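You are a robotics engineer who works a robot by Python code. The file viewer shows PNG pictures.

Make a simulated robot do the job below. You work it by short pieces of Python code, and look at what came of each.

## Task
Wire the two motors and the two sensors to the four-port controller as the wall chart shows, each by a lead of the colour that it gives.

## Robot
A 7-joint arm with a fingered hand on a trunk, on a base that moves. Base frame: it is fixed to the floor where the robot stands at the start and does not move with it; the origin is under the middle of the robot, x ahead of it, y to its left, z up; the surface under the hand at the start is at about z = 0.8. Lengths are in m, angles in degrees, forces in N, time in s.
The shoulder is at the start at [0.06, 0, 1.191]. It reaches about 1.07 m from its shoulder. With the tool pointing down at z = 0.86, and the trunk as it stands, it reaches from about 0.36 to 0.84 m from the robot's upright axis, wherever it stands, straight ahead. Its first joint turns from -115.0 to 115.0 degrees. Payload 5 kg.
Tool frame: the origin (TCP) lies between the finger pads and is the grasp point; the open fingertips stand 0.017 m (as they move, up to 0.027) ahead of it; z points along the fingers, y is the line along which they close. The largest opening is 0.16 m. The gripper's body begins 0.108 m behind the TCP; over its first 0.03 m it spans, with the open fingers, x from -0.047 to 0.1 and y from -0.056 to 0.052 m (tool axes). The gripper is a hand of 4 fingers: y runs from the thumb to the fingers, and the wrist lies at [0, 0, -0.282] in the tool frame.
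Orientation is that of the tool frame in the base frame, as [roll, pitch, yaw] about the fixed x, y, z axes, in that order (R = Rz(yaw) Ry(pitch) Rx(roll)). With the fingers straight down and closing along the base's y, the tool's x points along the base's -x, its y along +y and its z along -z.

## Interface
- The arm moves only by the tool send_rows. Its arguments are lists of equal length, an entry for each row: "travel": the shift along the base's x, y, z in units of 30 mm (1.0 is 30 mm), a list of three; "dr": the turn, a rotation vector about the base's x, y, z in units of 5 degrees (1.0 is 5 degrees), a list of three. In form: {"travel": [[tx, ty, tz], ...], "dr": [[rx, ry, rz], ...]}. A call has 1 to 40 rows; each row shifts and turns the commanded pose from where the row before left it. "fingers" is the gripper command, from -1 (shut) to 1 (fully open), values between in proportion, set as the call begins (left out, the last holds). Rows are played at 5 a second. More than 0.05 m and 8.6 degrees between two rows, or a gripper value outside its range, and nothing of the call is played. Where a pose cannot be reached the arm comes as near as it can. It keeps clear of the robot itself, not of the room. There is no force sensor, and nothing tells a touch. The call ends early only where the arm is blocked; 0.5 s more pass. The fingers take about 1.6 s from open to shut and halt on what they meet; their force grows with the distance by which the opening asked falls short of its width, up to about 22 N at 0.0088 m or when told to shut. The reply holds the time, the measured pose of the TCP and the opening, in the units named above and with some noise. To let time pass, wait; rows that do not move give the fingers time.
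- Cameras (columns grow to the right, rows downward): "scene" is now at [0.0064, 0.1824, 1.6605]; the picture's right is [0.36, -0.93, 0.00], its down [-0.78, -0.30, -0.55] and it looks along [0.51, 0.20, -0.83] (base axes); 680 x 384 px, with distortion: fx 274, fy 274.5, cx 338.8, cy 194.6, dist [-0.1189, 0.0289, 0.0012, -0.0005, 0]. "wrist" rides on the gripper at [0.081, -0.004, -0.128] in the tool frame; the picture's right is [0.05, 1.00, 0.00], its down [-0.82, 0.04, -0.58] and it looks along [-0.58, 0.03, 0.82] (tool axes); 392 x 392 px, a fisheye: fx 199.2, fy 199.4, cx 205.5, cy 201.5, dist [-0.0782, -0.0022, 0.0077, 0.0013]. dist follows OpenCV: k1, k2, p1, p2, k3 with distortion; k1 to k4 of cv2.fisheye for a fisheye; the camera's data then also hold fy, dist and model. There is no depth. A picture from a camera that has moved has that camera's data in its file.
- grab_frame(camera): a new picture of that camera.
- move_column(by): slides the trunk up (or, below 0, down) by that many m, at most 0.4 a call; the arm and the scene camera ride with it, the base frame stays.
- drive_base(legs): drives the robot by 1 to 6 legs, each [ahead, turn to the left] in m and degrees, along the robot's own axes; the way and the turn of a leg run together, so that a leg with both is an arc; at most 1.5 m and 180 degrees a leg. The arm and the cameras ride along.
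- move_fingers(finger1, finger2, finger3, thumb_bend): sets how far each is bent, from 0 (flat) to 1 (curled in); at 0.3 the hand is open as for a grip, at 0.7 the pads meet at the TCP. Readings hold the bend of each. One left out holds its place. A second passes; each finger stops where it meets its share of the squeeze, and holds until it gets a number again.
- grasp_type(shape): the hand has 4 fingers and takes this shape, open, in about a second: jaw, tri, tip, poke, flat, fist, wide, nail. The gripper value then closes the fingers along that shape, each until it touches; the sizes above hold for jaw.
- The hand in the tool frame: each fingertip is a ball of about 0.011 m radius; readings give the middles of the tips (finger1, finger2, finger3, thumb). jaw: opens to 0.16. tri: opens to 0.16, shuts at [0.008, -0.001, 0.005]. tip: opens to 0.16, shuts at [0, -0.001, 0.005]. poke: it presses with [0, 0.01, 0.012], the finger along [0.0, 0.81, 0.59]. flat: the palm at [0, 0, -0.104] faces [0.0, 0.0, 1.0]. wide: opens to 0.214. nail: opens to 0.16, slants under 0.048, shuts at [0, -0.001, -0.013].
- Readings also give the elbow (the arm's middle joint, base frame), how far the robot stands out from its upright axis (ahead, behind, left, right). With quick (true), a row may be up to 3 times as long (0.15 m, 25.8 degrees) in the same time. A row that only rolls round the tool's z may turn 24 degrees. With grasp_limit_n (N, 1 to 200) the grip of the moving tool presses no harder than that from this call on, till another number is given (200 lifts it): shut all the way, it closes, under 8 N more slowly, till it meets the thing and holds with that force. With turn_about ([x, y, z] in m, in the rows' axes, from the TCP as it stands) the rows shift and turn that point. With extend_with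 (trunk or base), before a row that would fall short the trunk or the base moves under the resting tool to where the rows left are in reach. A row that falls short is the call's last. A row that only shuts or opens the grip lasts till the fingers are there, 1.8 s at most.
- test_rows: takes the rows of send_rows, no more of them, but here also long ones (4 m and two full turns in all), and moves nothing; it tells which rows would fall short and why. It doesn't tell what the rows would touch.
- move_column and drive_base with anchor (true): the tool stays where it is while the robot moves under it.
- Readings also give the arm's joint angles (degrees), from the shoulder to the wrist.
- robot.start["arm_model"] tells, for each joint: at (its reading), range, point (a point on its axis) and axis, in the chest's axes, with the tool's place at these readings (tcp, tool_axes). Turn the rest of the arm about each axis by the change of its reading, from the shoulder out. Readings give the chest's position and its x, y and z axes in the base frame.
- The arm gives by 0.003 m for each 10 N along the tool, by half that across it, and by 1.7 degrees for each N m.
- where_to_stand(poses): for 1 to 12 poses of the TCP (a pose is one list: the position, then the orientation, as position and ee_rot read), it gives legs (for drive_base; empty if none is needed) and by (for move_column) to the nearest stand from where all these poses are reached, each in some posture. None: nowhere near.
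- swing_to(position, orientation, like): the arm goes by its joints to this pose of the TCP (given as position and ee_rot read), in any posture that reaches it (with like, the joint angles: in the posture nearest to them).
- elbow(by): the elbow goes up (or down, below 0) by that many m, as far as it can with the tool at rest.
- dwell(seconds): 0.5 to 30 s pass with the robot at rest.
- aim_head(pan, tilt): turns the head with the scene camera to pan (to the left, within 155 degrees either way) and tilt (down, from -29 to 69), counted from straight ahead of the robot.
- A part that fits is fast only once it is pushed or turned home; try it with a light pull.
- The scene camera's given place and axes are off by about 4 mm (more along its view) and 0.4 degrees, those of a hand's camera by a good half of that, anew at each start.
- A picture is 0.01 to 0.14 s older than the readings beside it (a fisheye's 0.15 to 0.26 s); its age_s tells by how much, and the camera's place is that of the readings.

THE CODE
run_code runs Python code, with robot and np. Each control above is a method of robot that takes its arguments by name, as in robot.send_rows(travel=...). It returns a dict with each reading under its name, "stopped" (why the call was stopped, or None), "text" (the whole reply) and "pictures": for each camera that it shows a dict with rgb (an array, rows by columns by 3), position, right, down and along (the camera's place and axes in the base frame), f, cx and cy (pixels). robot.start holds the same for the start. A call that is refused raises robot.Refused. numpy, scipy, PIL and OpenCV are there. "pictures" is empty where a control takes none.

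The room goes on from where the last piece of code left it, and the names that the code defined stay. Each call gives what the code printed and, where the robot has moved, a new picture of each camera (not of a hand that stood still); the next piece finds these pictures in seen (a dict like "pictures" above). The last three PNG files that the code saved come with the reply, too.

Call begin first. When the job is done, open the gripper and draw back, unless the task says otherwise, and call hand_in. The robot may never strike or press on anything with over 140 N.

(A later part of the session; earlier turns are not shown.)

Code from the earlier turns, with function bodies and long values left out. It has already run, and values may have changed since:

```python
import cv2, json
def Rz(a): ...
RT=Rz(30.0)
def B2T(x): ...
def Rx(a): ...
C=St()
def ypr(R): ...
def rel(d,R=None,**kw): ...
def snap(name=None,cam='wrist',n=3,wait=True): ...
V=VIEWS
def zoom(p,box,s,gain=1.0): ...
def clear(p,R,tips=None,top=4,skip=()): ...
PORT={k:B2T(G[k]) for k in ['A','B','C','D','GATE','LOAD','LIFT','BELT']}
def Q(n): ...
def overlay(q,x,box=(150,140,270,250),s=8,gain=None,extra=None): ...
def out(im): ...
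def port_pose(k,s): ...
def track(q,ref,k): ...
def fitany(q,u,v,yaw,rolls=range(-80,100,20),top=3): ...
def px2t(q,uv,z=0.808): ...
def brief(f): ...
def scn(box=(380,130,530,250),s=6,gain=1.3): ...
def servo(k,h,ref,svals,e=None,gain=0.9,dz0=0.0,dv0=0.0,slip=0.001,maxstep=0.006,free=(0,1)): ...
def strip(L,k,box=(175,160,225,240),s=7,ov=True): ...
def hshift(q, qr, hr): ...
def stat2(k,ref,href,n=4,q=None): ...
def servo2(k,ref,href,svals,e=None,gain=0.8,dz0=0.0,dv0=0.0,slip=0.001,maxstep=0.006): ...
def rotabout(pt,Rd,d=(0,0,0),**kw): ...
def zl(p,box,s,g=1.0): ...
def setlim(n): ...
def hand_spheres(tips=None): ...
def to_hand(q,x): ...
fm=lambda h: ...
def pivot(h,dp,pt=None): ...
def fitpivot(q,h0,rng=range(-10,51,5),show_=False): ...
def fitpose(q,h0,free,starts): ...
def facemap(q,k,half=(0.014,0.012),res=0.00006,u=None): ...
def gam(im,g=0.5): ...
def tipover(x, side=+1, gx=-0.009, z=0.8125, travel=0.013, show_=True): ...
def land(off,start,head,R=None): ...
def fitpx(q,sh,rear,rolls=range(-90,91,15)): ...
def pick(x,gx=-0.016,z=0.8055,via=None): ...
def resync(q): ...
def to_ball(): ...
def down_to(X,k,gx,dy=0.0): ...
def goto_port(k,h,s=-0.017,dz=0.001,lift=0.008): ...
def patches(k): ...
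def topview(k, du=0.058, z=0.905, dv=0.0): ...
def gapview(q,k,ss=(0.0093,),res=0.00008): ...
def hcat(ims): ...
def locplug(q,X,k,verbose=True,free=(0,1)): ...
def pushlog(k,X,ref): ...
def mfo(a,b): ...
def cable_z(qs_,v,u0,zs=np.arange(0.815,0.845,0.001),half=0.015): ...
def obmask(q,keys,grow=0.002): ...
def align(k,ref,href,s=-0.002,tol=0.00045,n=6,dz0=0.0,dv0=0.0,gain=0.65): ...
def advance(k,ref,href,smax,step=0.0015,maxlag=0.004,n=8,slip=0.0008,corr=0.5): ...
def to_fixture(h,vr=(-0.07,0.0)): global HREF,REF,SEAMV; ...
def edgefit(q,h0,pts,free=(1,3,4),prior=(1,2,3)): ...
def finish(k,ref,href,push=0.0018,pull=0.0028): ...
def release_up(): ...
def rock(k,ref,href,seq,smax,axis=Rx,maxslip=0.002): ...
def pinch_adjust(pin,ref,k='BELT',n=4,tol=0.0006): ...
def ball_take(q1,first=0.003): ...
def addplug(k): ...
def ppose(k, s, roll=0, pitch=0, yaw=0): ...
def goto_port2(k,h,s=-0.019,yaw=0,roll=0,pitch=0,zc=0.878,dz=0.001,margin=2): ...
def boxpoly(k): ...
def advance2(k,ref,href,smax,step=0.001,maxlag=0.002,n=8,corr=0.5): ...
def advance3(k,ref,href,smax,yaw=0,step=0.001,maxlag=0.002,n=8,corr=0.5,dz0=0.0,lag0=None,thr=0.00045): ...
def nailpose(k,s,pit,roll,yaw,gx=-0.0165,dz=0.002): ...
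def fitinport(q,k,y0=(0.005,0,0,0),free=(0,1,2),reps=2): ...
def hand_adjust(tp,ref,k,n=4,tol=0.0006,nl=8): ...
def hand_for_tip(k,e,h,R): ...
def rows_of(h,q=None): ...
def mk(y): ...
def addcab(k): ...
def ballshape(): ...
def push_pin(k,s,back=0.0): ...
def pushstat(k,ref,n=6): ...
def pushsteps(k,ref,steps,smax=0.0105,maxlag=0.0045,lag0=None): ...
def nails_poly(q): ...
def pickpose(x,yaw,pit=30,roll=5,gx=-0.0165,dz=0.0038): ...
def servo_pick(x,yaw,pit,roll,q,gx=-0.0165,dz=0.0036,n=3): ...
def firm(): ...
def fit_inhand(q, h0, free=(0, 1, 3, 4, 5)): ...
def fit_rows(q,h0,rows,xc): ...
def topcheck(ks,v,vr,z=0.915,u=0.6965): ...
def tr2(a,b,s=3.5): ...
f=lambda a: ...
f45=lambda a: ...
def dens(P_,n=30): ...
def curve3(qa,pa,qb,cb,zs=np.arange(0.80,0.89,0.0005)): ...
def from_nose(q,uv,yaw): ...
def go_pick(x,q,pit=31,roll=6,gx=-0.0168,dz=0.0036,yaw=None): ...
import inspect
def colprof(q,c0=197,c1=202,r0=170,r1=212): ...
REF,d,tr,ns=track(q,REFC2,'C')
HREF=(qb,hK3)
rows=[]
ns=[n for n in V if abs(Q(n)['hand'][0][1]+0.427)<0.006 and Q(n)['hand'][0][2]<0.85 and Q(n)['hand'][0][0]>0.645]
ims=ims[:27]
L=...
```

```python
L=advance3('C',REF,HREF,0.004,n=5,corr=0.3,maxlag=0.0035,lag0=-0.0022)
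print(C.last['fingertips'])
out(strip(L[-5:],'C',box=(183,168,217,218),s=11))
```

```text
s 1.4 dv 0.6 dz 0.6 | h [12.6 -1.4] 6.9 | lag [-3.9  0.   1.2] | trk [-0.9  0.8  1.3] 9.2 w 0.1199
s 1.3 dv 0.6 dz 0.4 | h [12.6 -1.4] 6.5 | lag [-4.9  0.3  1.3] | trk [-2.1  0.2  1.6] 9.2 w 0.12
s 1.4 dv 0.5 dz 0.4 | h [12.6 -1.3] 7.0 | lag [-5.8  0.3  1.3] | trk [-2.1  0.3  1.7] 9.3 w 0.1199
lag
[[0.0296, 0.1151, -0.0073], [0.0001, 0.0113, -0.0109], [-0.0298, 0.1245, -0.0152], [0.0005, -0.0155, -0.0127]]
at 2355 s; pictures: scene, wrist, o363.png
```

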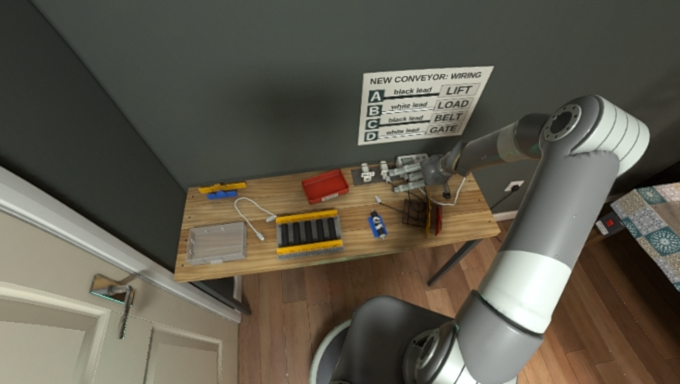

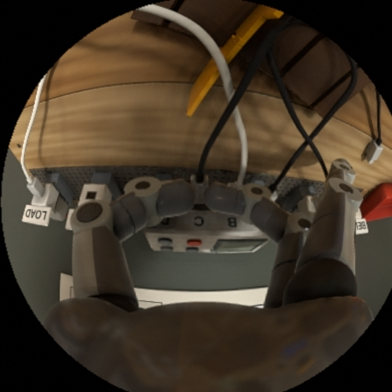

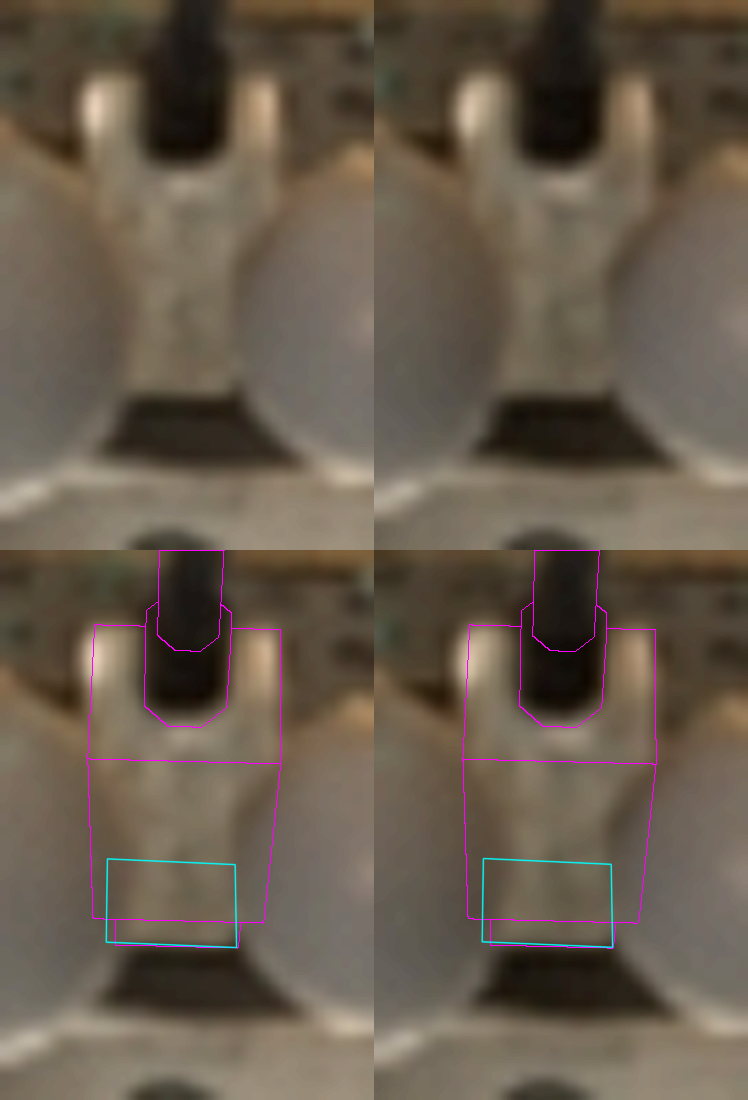

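```python
rel([-0.0003,-0.0005,-0.0003],step=0.002,verbose=False)
L=rock('C',REF,HREF,[(-1.5,0),(-1.5,0),(3,0),(1.5,0),(1.5,0)],0.003)
if L[-1][2][0]<0.003: L+=rock('C',REF,HREF,[(-1,0),(-1,0),(2,0)],0.003,axis=Rz)
print(C.last['fingertips'])
out(strip(L[-9:],'C',box=(183,168,217,218),s=6))
```

```text
s 1.6 dv 0.5 dz 0.1 | h [12.7 -1.3] 6.4 | lag [-5.4  0.7  1.3] | trk [-0.2  0.1  1.1] 9.4 w 0.1199
s 1.7 dv 0.9 dz 0.4 | h [12.6 -1.4] 6.7 | lag [-5.2  1.2  1.6] | trk [-0.5  0.2  0.8] 9.6 w 0.1199
s 2.2 dv -0.5 dz -0.1 | h [12.7 -1.5] 7.0 | lag [-4.8 -0.2  1. ] | trk [-0.  -0.4  0.9] 11.4 w 0.12
s 1.9 dv 0.4 dz 0.3 | h [12.6 -1.3] 6.9 | lag [-5.   0.5  1.5] | trk [-0.5 -0.2  0.9] 9.3 w 0.1199
s 2.0 dv -0.4 dz 0.2 | h [12.6 -1.2] 7.0 | lag [-4.9 -0.4  1.4] | trk [-0.4 -0.7  0.8] 10.3 w 0.1201
s 2.3 dv -1.2 dz 0.0 | h [12.7 -1.2] 7.9 | lag [-4.7 -1.1  1.2] | trk [-0.8 -2.1  0.8] 11.1 w 0.1198
s 2.1 dv 0.5 dz 0.3 | h [12.6 -1.2] 7.2 | lag [-4.8  0.4  1.5] | trk [-1.2 -0.2  1.1] 9.5 w 0.1199
s 2.0 dv 0.4 dz 0.3 | h [12.6 -1.1] 7.2 | lag [-4.8  0.3  1.5] | trk [-1.3 -0.3  1.1] 9.5 w 0.1199
s 2.2 dv 0.8 dz 0.3 | h [12.6 -1.2] 7.2 | lag [-4.7  0.7  1.4] | trk [-1.3  0.9  1.6] 9.4 w 0.1199
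s 2.0 dv 1.5 dz 0.5 | h [12.6 -1.3] 7.1 | lag [-4.9  1.8  1.8] | trk [-1.4  0.7  1.8] 10.3 w 0.1198
s 2.1 dv 0.2 dz -0.0 | h [12.5 -1.2] 7.5 | lag [-4.7  0.3  1.3] | trk [-1.6 -0.8  1.4] 9.6 w 0.1196
[[0.0296, 0.1151, -0.0073], [0.0004, 0.0122, -0.0107], [-0.0298, 0.1245, -0.0152], [-0.0002, -0.0156, -0.0127]]
at 2366 s; pictures: scene, wrist, o364.png
```

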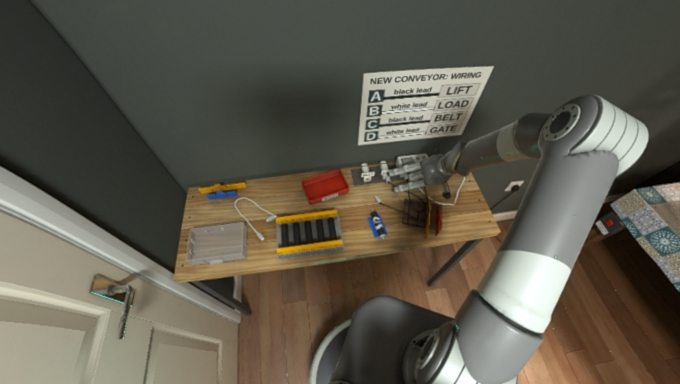

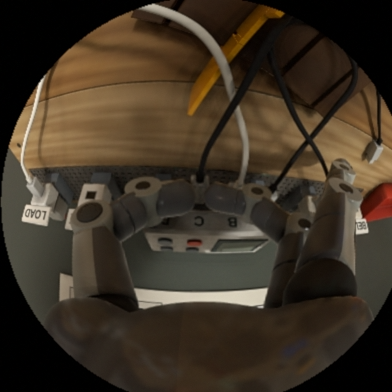

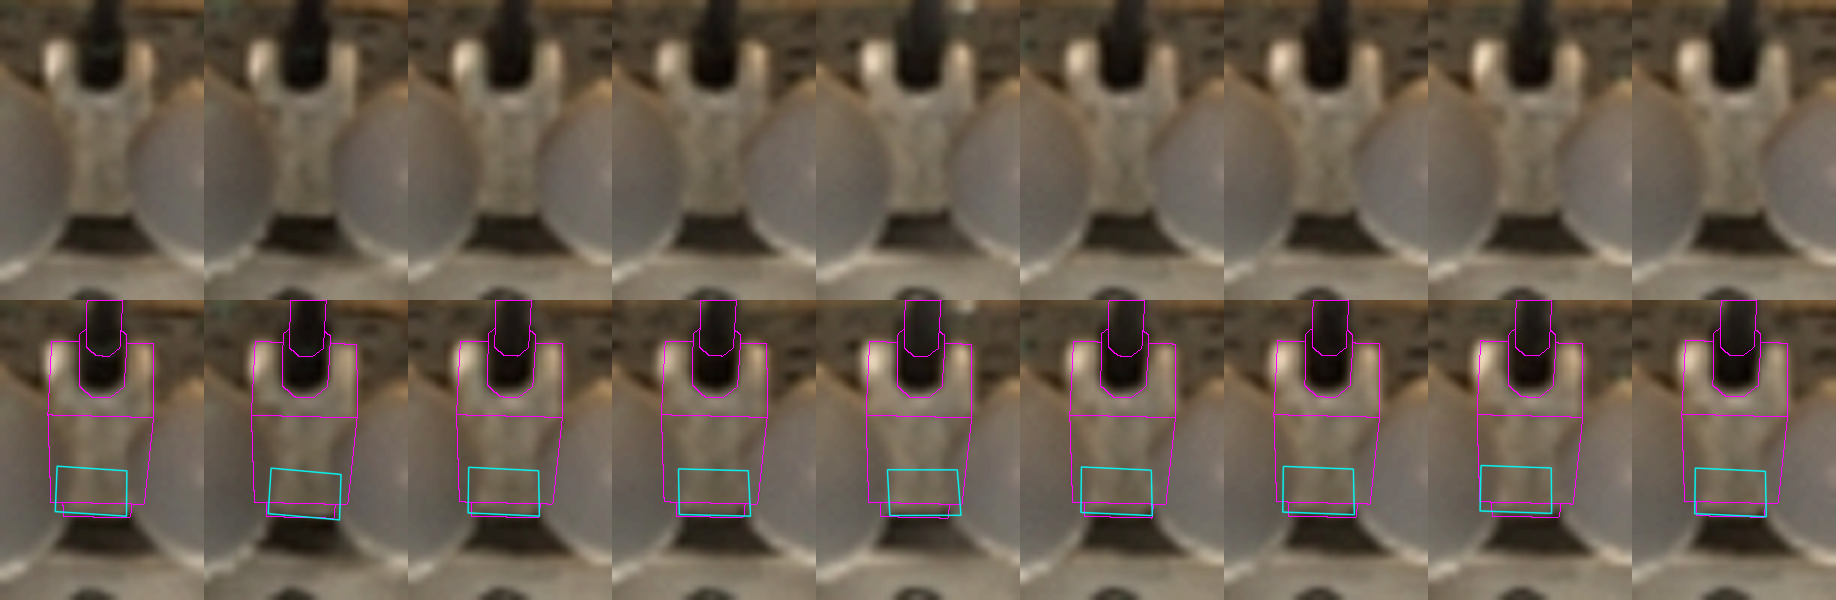

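```python
for n in ns:
    qq=Q(n); print(n,np.round(qq['hand'][0]*1e3,1),np.round(B2T(qq['cmd'][0])*1e3,1),np.round(ypr(qq['hand'][1]),1),qq['read']['grip_width'],qq['read']['fingertips'][1::2])
print()
for n in list(V)[-12:]:
    qq=Q(n); print(n,np.round(qq['hand'][0]*1e3,1),np.round(B2T(qq['cmd'][0])*1e3,1),np.round(ypr(qq['hand'][1]),1))
```

```text
v773 [ 646.7 -425.6  838.7] [ 647.2 -425.7  839.1] [ 2.9 31.1  3. ] 0.1255 [[-0.0004, 0.0123, -0.0116], [0.0003, -0.0164, -0.0121]]
v774 [ 648.6 -426.5  838.6] [ 650.2 -426.2  839.4] [ 2.9 31.1  3. ] 0.1255 [[-0.0004, 0.0123, -0.0116], [0.0003, -0.0164, -0.0121]]
v775 [ 650.8 -427.1  840.2] [ 651.8 -426.2  839.6] [ 2.9 31.1  3. ] 0.1255 [[-0.0004, 0.0123, -0.0116], [0.0003, -0.0164, -0.0121]]
v776 [ 650.1 -426.1  839.7] [ 651.8 -426.2  839.3] [ 3.  31.1  3. ] 0.1255 [[-0.0004, 0.0123, -0.0116], [0.0003, -0.0164, -0.0121]]
v777 [ 650.3 -426.9  838.5] [ 651.8 -426.7  839.1] [ 2.9 31.1  3. ] 0.1255 [[-0.0004, 0.0123, -0.0116], [0.0003, -0.0164, -0.0121]]
v778 [ 650.3 -426.9  838.5] [ 651.8 -426.7  839.1] [ 2.9 31.1  3. ] 0.1255 [[-0.0004, 0.0123, -0.0116], [0.0003, -0.0164, -0.0121]]
v779 [ 651.8 -426.3  838.9] [ 652.8 -426.7  839.1] [ 2.9 31.1  3. ] 0.1255 [[-0.0004, 0.0123, -0.0116], [0.0003, -0.0164, -0.0121]]
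v780 [ 652.4 -427.6  839. ] [ 653.8 -426.7  839.1] [ 3. 31.  3.] 0.1252 [[-0.0004, 0.0123, -0.0116], [0.0006, -0.0158, -0.0129]]
v781 [ 653.4 -427.5  838.9] [ 654.8 -426.6  839.1] [ 2.9 31.   3. ] 0.1252 [[-0.0004, 0.0123, -0.0116], [0.0006, -0.0158, -0.0129]]
v782 [ 653.8 -428.   839.5] [ 655.8 -426.6  839.1] [ 3.  30.9  3. ] 0.1252 [[-0.0004, 0.0123, -0.0116], [0.0006, -0.0158, -0.0129]]
v783 [ 653.8 -427.8  839.1] [ 656.8 -426.3  838.6] [ 2.9 31.   3. ] 0.1251 [[-0.0004, 0.0123, -0.0116], [0.0006, -0.0158, -0.0129]]
v784 [ 653.3 -427.   838.8] [ 657.8 -426.2  838.6] [ 2.9 30.9  3. ] 0.1251 [[-0.0004, 0.0123, -0.0116], [0.0006, -0.0158, -0.0129]]
v785 [ 653.4 -426.9  838.7] [ 658.8 -426.2  838.6] [ 2.8 30.9  3. ] 0.1251 [[-0.0004, 0.0123, -0.0116], [0.0006, -0.0158, -0.0129]]
v786 [ 653.5 -427.   838.7] [ 658.3 -426.7  838.8] [ 2.9 30.9  3. ] 0.1251 [[-0.0004, 0.0123, -0.0116], [0.0006, -0.0158, -0.0129]]
v787 [ 657.6 -426.9  838.8] [ 658.3 -426.6  838.8] [ 3.  31.1  1.4] 0.1244 [[0.0002, 0.0108, -0.0111], [0.0004, -0.0158, -0.0136]]
v788 [ 658.7 -427.5  839.5] [ 658.3 -426.7  838.8] [ 2.7 31.3  2.9] 0.1243 [[-0.0004, 0.0125, -0.0103], [0.0004, -0.0158, -0.0136]]
v789 [ 657.6 -426.8  839.4] [ 658.3 -426.8  838.8] [ 2.9 31.6  5.6] 0.1239 [[-0.0004, 0.0125, -0.0103], [0.0004, -0.0158, -0.0136]]
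v790 [ 658.9 -427.6  839.6] [ 658.8 -426.7  838.8] [ 2.9 31.6  3. ] 0.1239 [[-0.0004, 0.0125, -0.0103], [0.0004, -0.0158, -0.0136]]
v791 [ 658.2 -427.   839.1] [ 659.3 -426.8  838.8] [ 2.8 31.7  5.4] 0.1238 [[-0.0004, 0.0125, -0.0103], [0.0004, -0.0158, -0.0136]]
v792 [ 658.4 -426.8  839. ] [ 659.3 -426.7  838.8] [ 3.  31.2  3. ] 0.1238 [[-0.0004, 0.0125, -0.0103], [0.0004, -0.0158, -0.0136]]
v793 [ 657.8 -427.1  839.5] [ 659.3 -426.7  838.8] [ 5.3 31.1  3.2] 0.1238 [[-0.0004, 0.0125, -0.0103], [0.0004, -0.0158, -0.0136]]
v794 [ 657.8 -427.2  839.5] [ 660.3 -426.7  838.8] [ 5.3 31.1  3.2] 0.1238 [[-0.0004, 0.0125, -0.0103], [0.0004, -0.0158, -0.0136]]
v795 [ 657.9 -427.2  839.6] [ 661.3 -426.7  838.8] [ 5.2 31.   3.3] 0.1238 [[-0.0004, 0.0125, -0.0103], [0.0004, -0.0158, -0.0136]]
v796 [ 658.7 -427.7  839. ] [ 662.3 -426.7  838.8] [ 5.2 30.9  3.2] 0.1238 [[-0.0004, 0.0125, -0.0103], [0.0004, -0.0158, -0.0136]]
v797 [ 658.9 -427.6  838.8] [ 663.3 -426.7  838.8] [ 5.2 31.1  3.2] 0.1238 [[-0.0004, 0.0125, -0.0103], [0.0004, -0.0158, -0.0136]]
v798 [ 659.8 -427.3  839.4] [ 664.3 -426.7  838.8] [ 5.2 31.   3.2] 0.1238 [[-0.0004, 0.0125, -0.0103], [0.0004, -0.0158, -0.0136]]
v799 [ 661.  -427.2  839.6] [ 665.3 -426.7  838.8] [ 5.2 31.   3.2] 0.1238 [[-0.0004, 0.0125, -0.0103], [0.0004, -0.0158, -0.0136]]
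v800 [ 662.6 -427.5  838.6] [ 666.3 -426.7  838.8] [ 5.3 31.   3.3] 0.1239 [[-0.0004, 0.0125, -0.0103], [0.0004, -0.0158, -0.0136]]
v801 [ 663.2 -427.5  838.4] [ 667.3 -426.7  838.8] [ 5.2 31.   3.3] 0.1238 [[-0.0004, 0.0125, -0.0103], [0.0004, -0.0158, -0.0136]]
v802 [ 664.5 -426.6  839.7] [ 668.3 -426.7  838.8] [ 5.1 31.   3.2] 0.1238 [[-0.0004, 0.0125, -0.0103], [0.0004, -0.0158, -0.0136]]
v803 [ 664.6 -426.4  839.4] [ 669.3 -426.7  838.2] [ 5.1 31.   3.2] 0.1238 [[-0.0004, 0.0125, -0.0103], [0.0004, -0.0158, -0.0136]]
v804 [ 664.4 -427.2  839.4] [ 664.5 -426.7  838.2] [ 5.2 31.2  3.2] 0.1239 [[-0.0004, 0.0125, -0.0103], [0.0004, -0.0158, -0.0136]]
v805 [ 663.3 -426.8  838.6] [ 661.5 -426.7  838.2] [ 5.3 31.5  3.1] 0.1238 [[-0.0004, 0.0125, -0.0103], [0.0004, -0.0158, -0.0136]]
v806 [ 664.1 -426.8  836.9] [ 663.5 -426.7  838.2] [ 5.2 31.2  3.2] 0.0133 [[-0.0002, 0.0164, -0.0121], [-0.0001, -0.0191, -0.0148]]

v911 [ 657.4 -251.2  836.6] [ 661.1 -251.3  837. ] [ 4.6 27.1  2.2]
v912 [ 655.7 -251.2  836.9] [ 660.8 -251.8  836.7] [ 4.8 27.1  2.3]
v913 [ 656.1 -250.7  837.6] [ 660.8 -251.7  836.7] [ 4.9 27.1  1. ]
v914 [ 656.1 -251.5  836.8] [ 660.8 -251.7  836.7] [ 5.  26.9 -0.5]
v915 [ 656.3 -251.1  837.2] [ 660.8 -251.8  836.7] [ 5.  27.1  2.2]
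v916 [ 656.3 -251.6  837.2] [ 660.8 -251.8  836.7] [ 5.1 27.2  3.7]
v917 [ 656.9 -250.9  837.1] [ 660.8 -251.9  836.7] [ 4.9 27.3  5.3]
v918 [ 657.2 -251.1  837.1] [ 660.8 -251.8  836.7] [ 5.1 27.   2.4]
v919 [ 657.2 -251.1  837.1] [ 660.8 -251.8  836.7] [ 5.1 27.   2.4]
v920 [ 657.5 -251.6  836.5] [ 660.8 -251.5  836.7] [ 4.3 27.3  2.4]
v921 [ 657.3 -250.1  836.7] [ 660.8 -251.2  836.7] [ 3.1 27.   2. ]
v922 [ 657.7 -250.7  836.6] [ 660.8 -251.8  836.7] [ 4.7 27.   2.2]
at 2366 s; pictures: none, as the robot has not moved
```

```python
L=[]
for d in ([0.0005,0.0008,0],[0,0.0008,0],[0,0.0008,0]):
    rel(d,step=0.002,verbose=False); L.append(stat2('C',REF,HREF,n=6)); print(C.last['fingertips'][1::2])
    if L[-1][2][0]>0.004: break
out(strip(L,'C',box=(183,168,217,218),s=11))
```

```text
s 2.2 dv 0.3 dz -0.1 | h [12.5 -1.2] 7.5 | lag [-5.1 -0.4  1.2] | trk [-1.5 -0.7  1.4] 9.5 w 0.1196
[[0.0004, 0.0122, -0.0107], [-0.0002, -0.0156, -0.0127]]
s 2.3 dv 0.5 dz -0.1 | h [12.5 -1.2] 7.6 | lag [-5.1 -0.9  1.1] | trk [-1.5 -0.5  1.4] 9.5 w 0.1196
[[0.0004, 0.0122, -0.0107], [-0.0002, -0.0156, -0.0127]]
s 2.3 dv 0.8 dz 0.1 | h [12.5 -1.2] 6.9 | lag [-5.  -1.4  1.5] | trk [-1.3 -0.5  1.1] 9.4 w 0.1201
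[[0.0004, 0.0122, -0.0107], [-0.0002, -0.0156, -0.0127]]
at 2368 s; pictures: scene, wrist, o365.png
```

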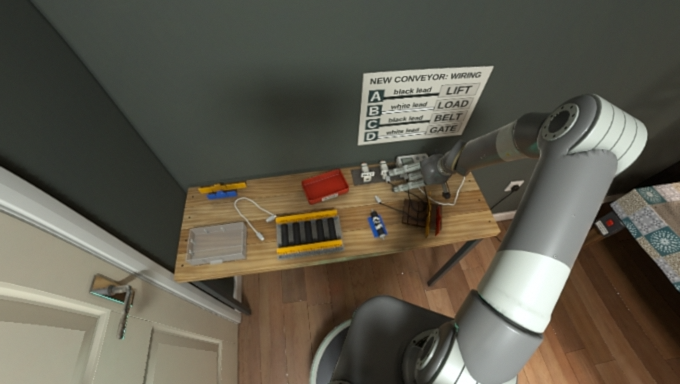

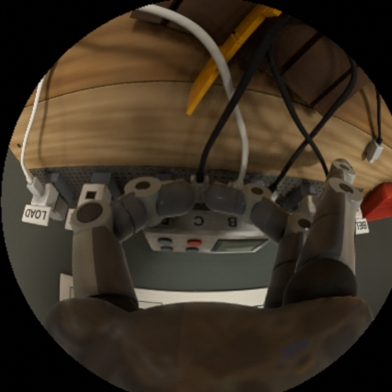

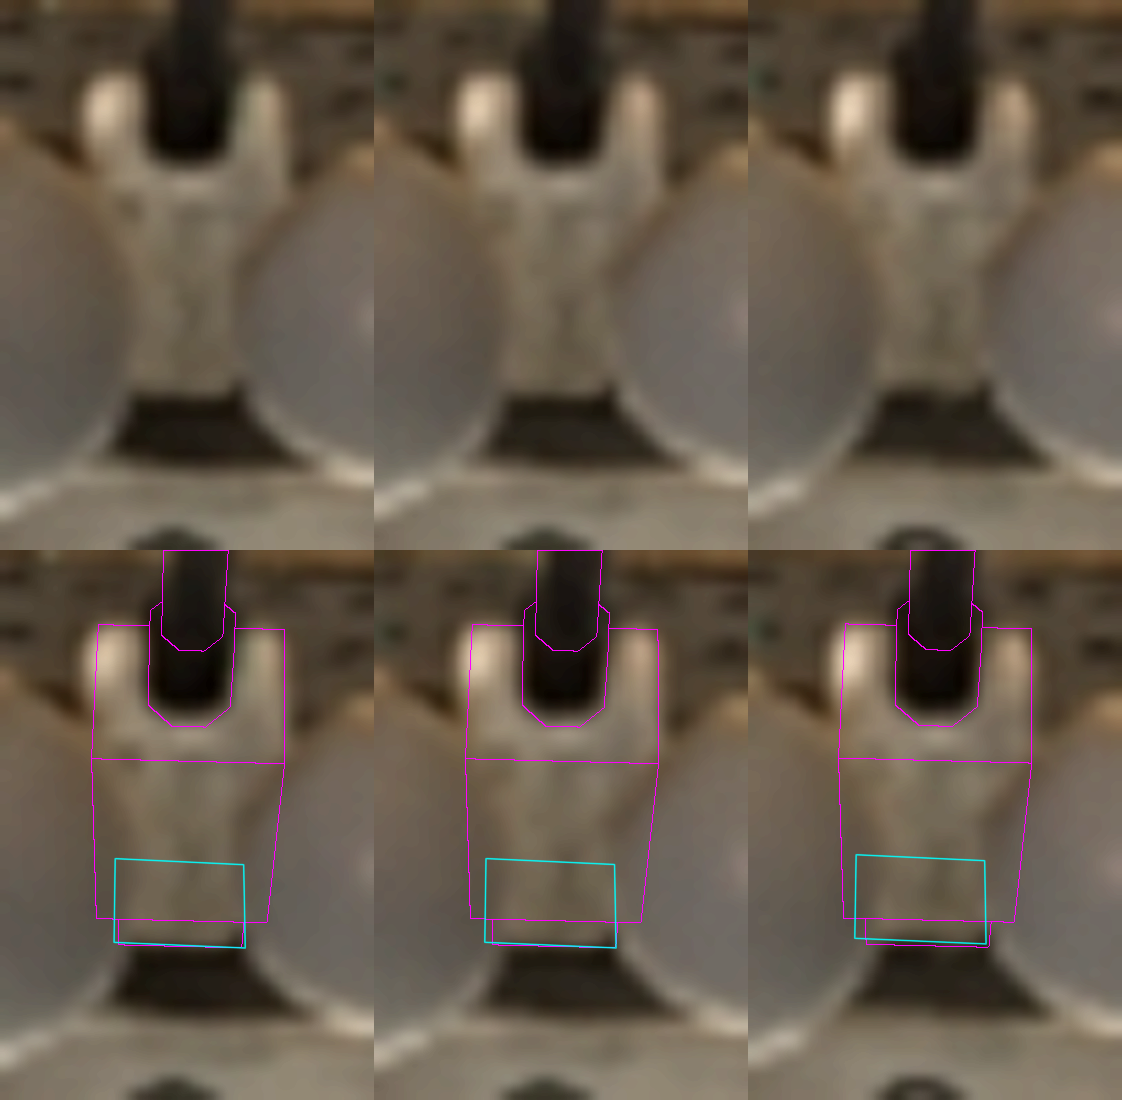

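```python
L=[]
for d in ([0,0.0008,-0.0003],):
    rel(d,step=0.002,verbose=False); L.append(stat2('C',REF,HREF,n=6)); print(C.last['fingertips'][1::2])
if L[-1][2][0]<0.004: L+=rock('C',REF,HREF,[(1.5,0),(-3,0),(-1.5,0)],0.004)
print(C.last['fingertips'])
out(strip(L,'C',box=(183,168,217,218),s=11))
```

```text
s 2.3 dv 1.0 dz 0.1 | h [12.5 -1.3] 7.0 | lag [-5.  -1.9  1.7] | trk [-1.  -0.6  2. ] 9.4 w 0.1201
[[0.0004, 0.0122, -0.0107], [-0.0002, -0.0156, -0.0127]]
s 2.3 dv 1.0 dz 0.1 | h [12.5 -1.2] 7.2 | lag [-5.  -1.9  1.7] | trk [-1.  -0.6  1.9] 9.4 w 0.1201
s 2.5 dv 0.2 dz 0.2 | h [12.6 -1.2] 8.6 | lag [-4.9 -2.9  1.7] | trk [-1.  -1.5  1.3] 10.5 w 0.1201
s 2.8 dv 1.5 dz 0.4 | h [12.5 -1.3] 7.8 | lag [-4.5 -1.4  2. ] | trk [-1.3 -0.2  1.7] 9.5 w 0.1199
s 2.8 dv 0.2 dz 0.7 | h [12.5 -1.6] 7.6 | lag [-4.6 -2.4  2.4] | trk [-0.3 -0.2  1.1] 10.7 w 0.1204
s 3.0 dv 0.9 dz 0.7 | h [12.5 -1.6] 7.3 | lag [-4.4 -1.8  2.3] | trk [-0.3 -0.3  0.7] 9.2 w 0.1203
[[0.0296, 0.1151, -0.0073], [0.0004, 0.0122, -0.0107], [-0.0298, 0.1245, -0.0152], [-0.0005, -0.0157, -0.013]]
at 2374 s; pictures: scene, wrist, o366.png
```

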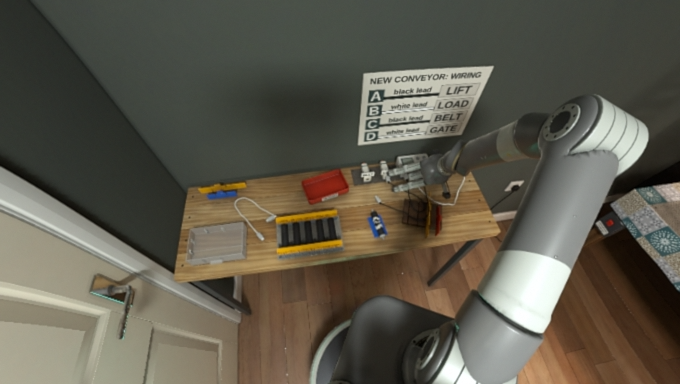

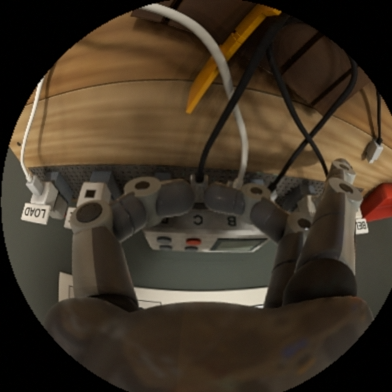

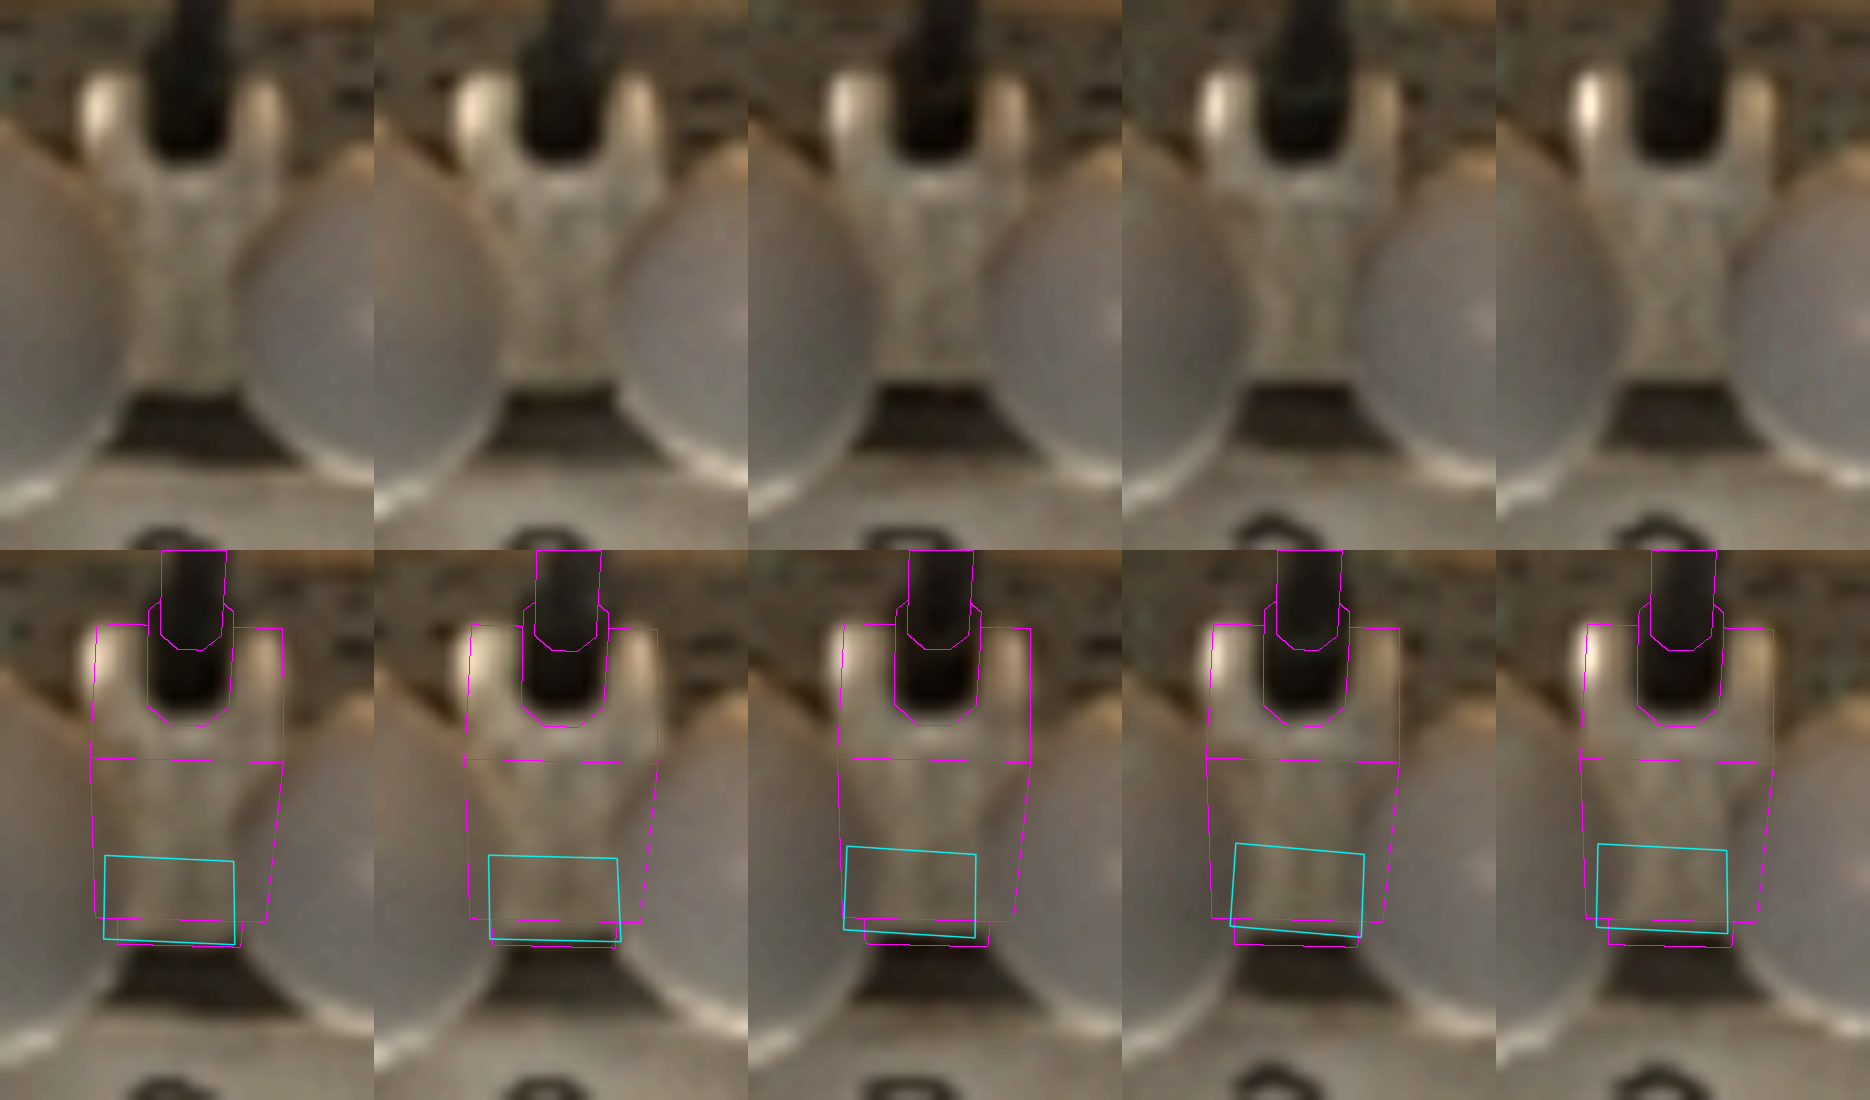

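```python
L=advance3('C',REF,HREF,0.0048,n=4,corr=0,maxlag=0.0042,lag0=-0.0025)
print(C.last['fingertips'])
out(strip(L[-5:],'C',box=(183,168,217,218),s=11))
```

```text
s 2.9 dv 0.9 dz 0.7 | h [12.5 -1.6] 7.6 | lag [-4.4 -1.8  2.3] | trk [-0.3 -0.3  0.7] 9.2 w 0.1203
s 3.0 dv 0.8 dz 0.6 | h [12.6 -1.6] 7.9 | lag [-5.4 -2.   2.1] | trk [-0.4 -0.5  0.7] 9.4 w 0.1202
s 3.0 dv 0.8 dz 0.4 | h [12.5 -1.6] 7.2 | lag [-6.4 -1.9  2. ] | trk [-0.4 -0.5  0.7] 9.3 w 0.1203
s 3.7 dv 0.9 dz 0.7 | h [12.2 -1.6] 8.6 | lag [-6.3 -1.8  2.4] | trk [-0.9 -0.8  1.4] 9.2 w 0.1203
s 3.8 dv 0.9 dz 0.7 | h [12.2 -1.6] 8.5 | lag [-7.3 -1.8  2.4] | trk [-0.9 -0.8  1.4] 9.2 w 0.1203
lag
[[0.0296, 0.1151, -0.0073], [0.0004, 0.0122, -0.0107], [-0.0298, 0.1245, -0.0152], [-0.0005, -0.0157, -0.013]]
at 2378 s; pictures: scene, wrist, o367.png
```

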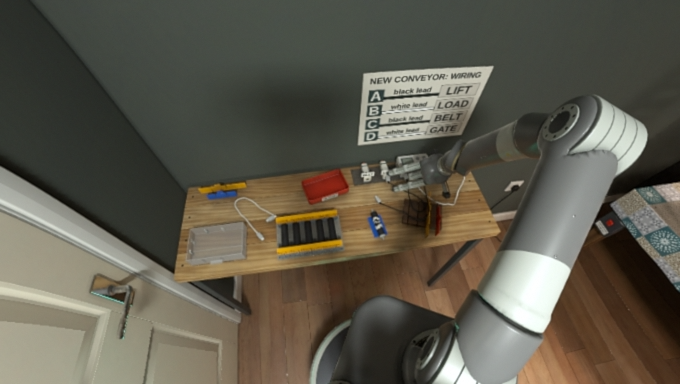

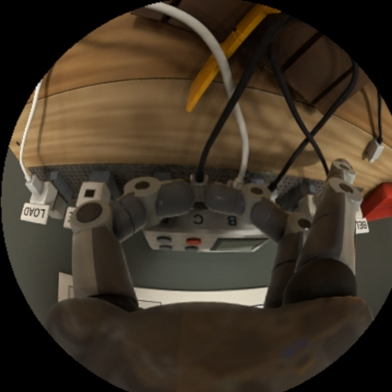

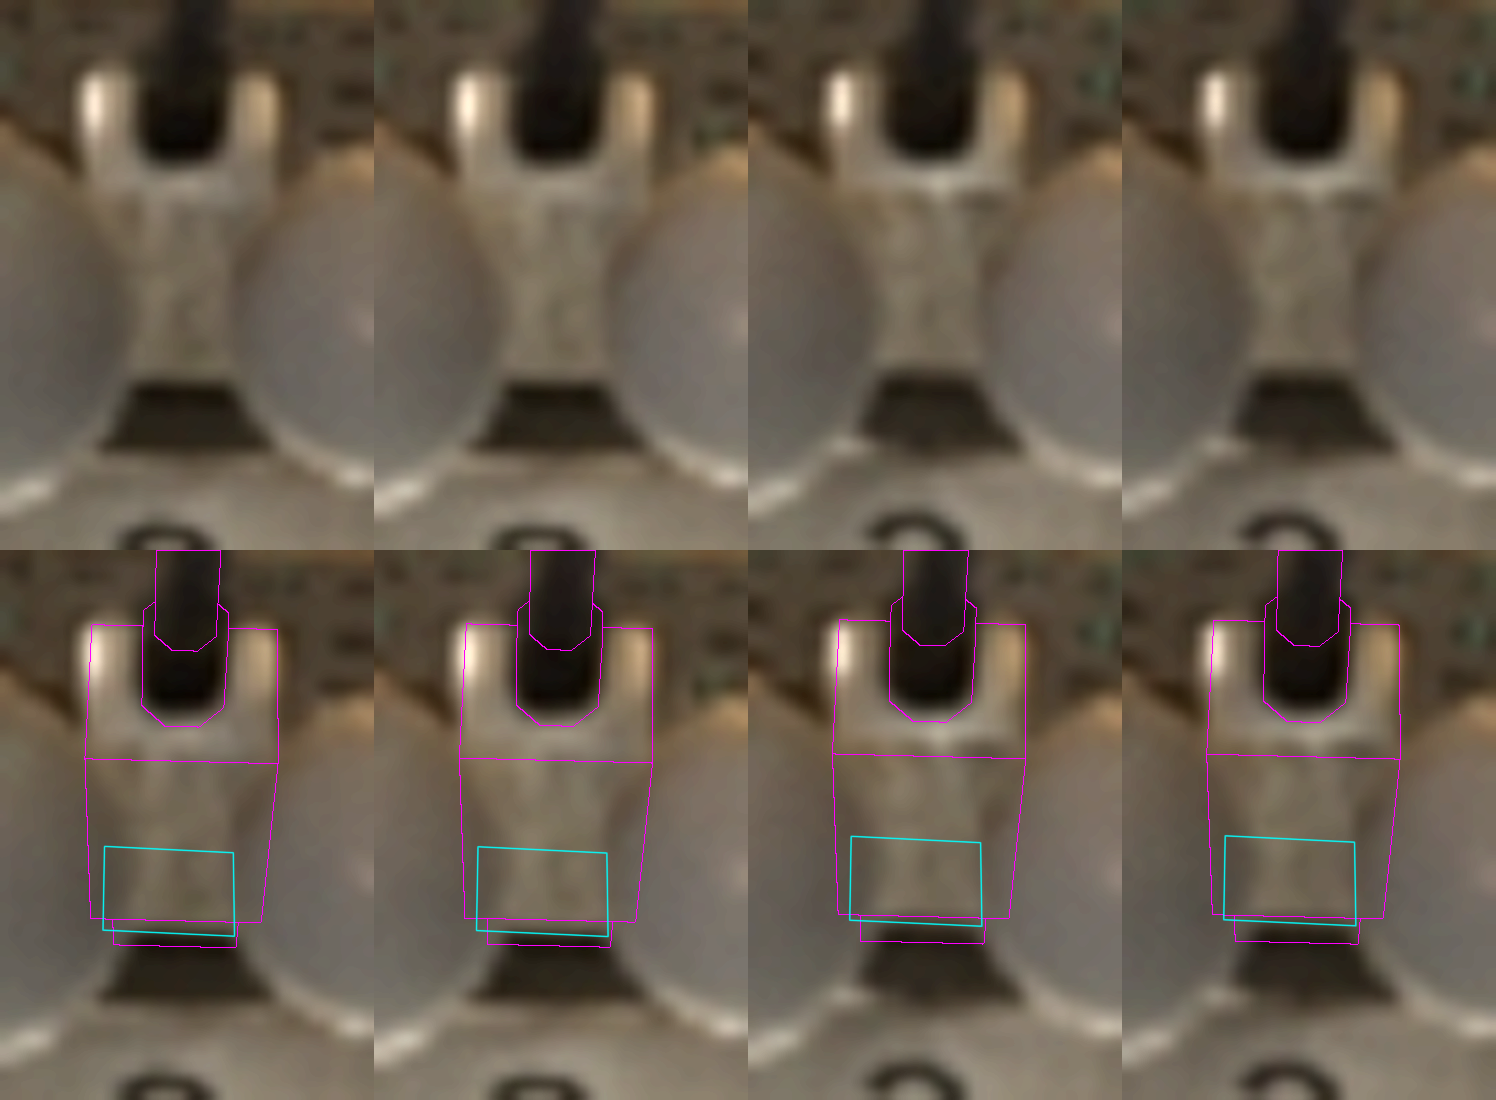

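```python
rel([-0.003,0,0],step=0.002,verbose=False); q,h2,e=stat2('C',REF,HREF,n=16)
print(clear(q['hand'][0],q['hand'][1],top=6))
xb=port_pose('B',0.0093)
out(overlay(q,xb,box=(200,150,290,230),s=10))
p=snap(cam='scene',wait=False,n=10); out(zoom(p,(375,150,455,210),16,1.3))
```

```text
s 3.7 dv 0.9 dz 0.7 | h [12.2 -1.6] 8.9 | lag [-4.3 -1.8  2.4] | trk [-0.9 -0.8  1.4] 9.2 w 0.1203
[(1.9, 'f2', 'plugB'), (3.1, 'f3', 'LIFTlab'), (3.2, 'f2tip', 'plugB'), (4.2, 'f2', 'cabB'), (7.5, 'f2tip', 'cabB'), (9.0, 'f3', 'LIFT')]
at 2379 s; pictures: scene, wrist, o368.png, o369.png
```

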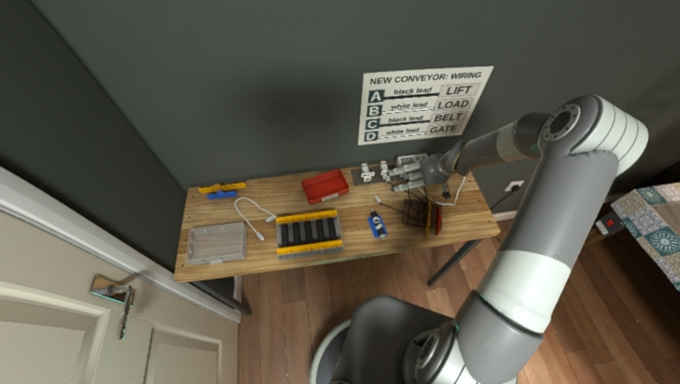

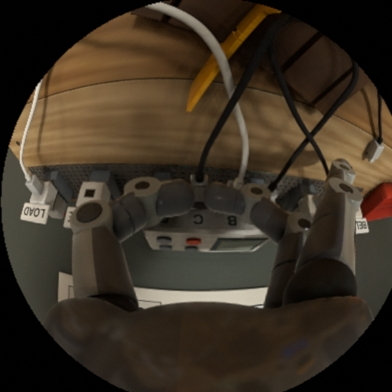

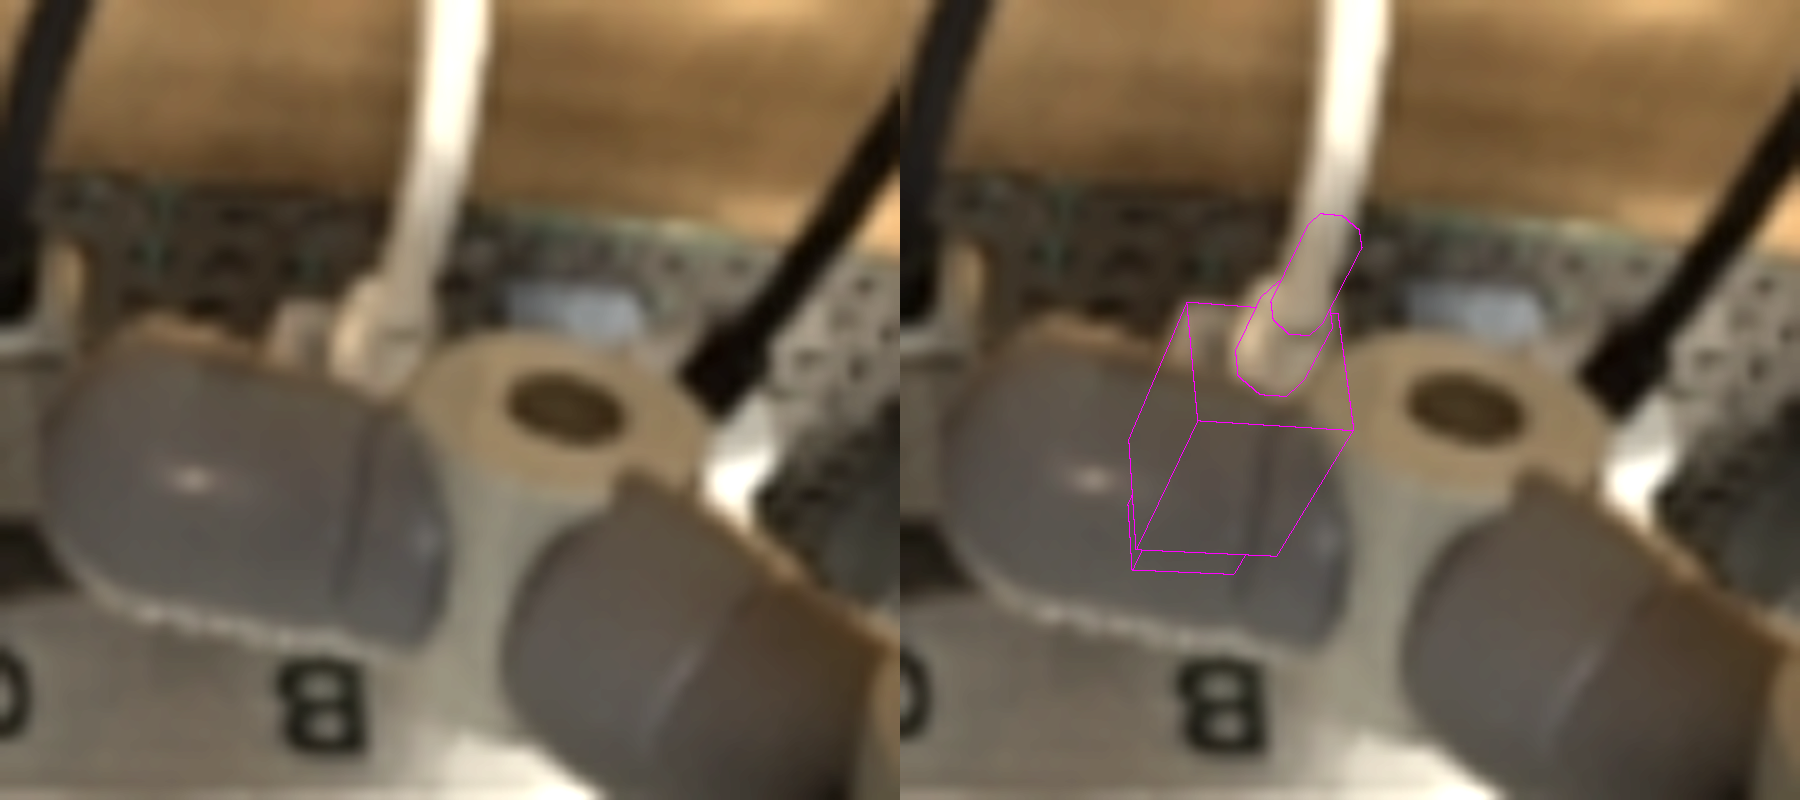

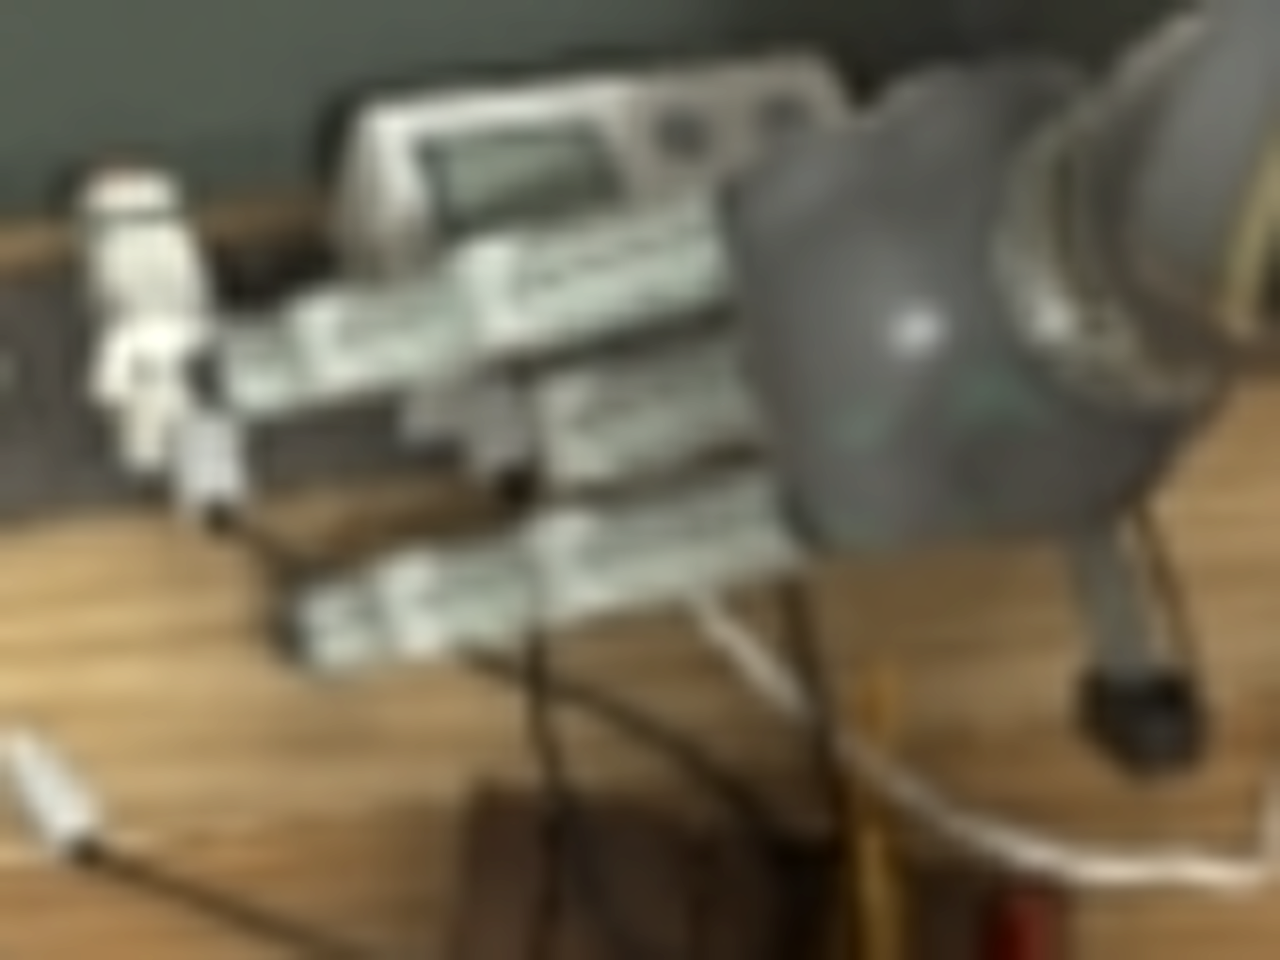

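```python
pt=PORT['C']+(B2T(C.p)-q['hand'][0])*[0,1,1]+[-0.004,0,0]
rotabout(pt,Rz(1.5)@Rx(3),d=(0,-0.0008,0.0008),dstep=1,step=0.002); print(ypr(RT.T@C.R))
L=[stat2('C',REF,HREF,n=6)]; print(clear(L[-1][0]['hand'][0],L[-1][0]['hand'][1]))
L+=advance3('C',REF,HREF,0.0075,n=4,corr=0,maxlag=0.0042,lag0=-0.0025)
print(C.last['fingertips'])
out(strip(L[-5:],'C',box=(183,168,217,218),s=11))
```

```text
[ 6.0144 27.2362  4.9907]
s 3.8 dv 1.5 dz 0.9 | h [12.2 -1.4] 9.8 | lag [-4.2 -0.7  1.7] | trk [-2.  -0.3  1.6] 11.8 w 0.1202
[(3.1, 'f2', 'plugB'), (4.3, 'f2tip', 'plugB'), (5.7, 'f2', 'cabB'), (6.1, 'f3', 'LIFTlab')]
s 3.8 dv 1.5 dz 0.9 | h [12.2 -1.4] 9.5 | lag [-4.2 -0.7  1.7] | trk [-2.  -0.2  1.5] 11.8 w 0.1202
s 3.9 dv 1.5 dz 0.9 | h [12.2 -1.4] 9.7 | lag [-5.2 -0.7  1.7] | trk [-2.  -0.2  1.5] 11.8 w 0.1202
s 4.1 dv 1.4 dz 0.8 | h [12.2 -1.4] 9.6 | lag [-5.9 -0.9  1.7] | trk [-1.2  0.4  1.3] 11.8 w 0.1201
s 5.2 dv 1.6 dz 0.9 | h [12.2 -1.4] 9.6 | lag [-5.9 -0.7  1.8] | trk [0.2 0.4 1.3] 11.6 w 0.1201
s 6.6 dv 1.5 dz 0.8 | h [12.1 -1.4] 9.9 | lag [-5.4 -0.8  1.8] | trk [-1.5  0.9  1.3] 11.7 w 0.1202
[[0.0296, 0.1151, -0.0073], [0.0004, 0.0122, -0.0107], [-0.0298, 0.1245, -0.0152], [-0.0005, -0.0162, -0.0142]]
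at 2385 s; pictures: scene, wrist, o370.png
```

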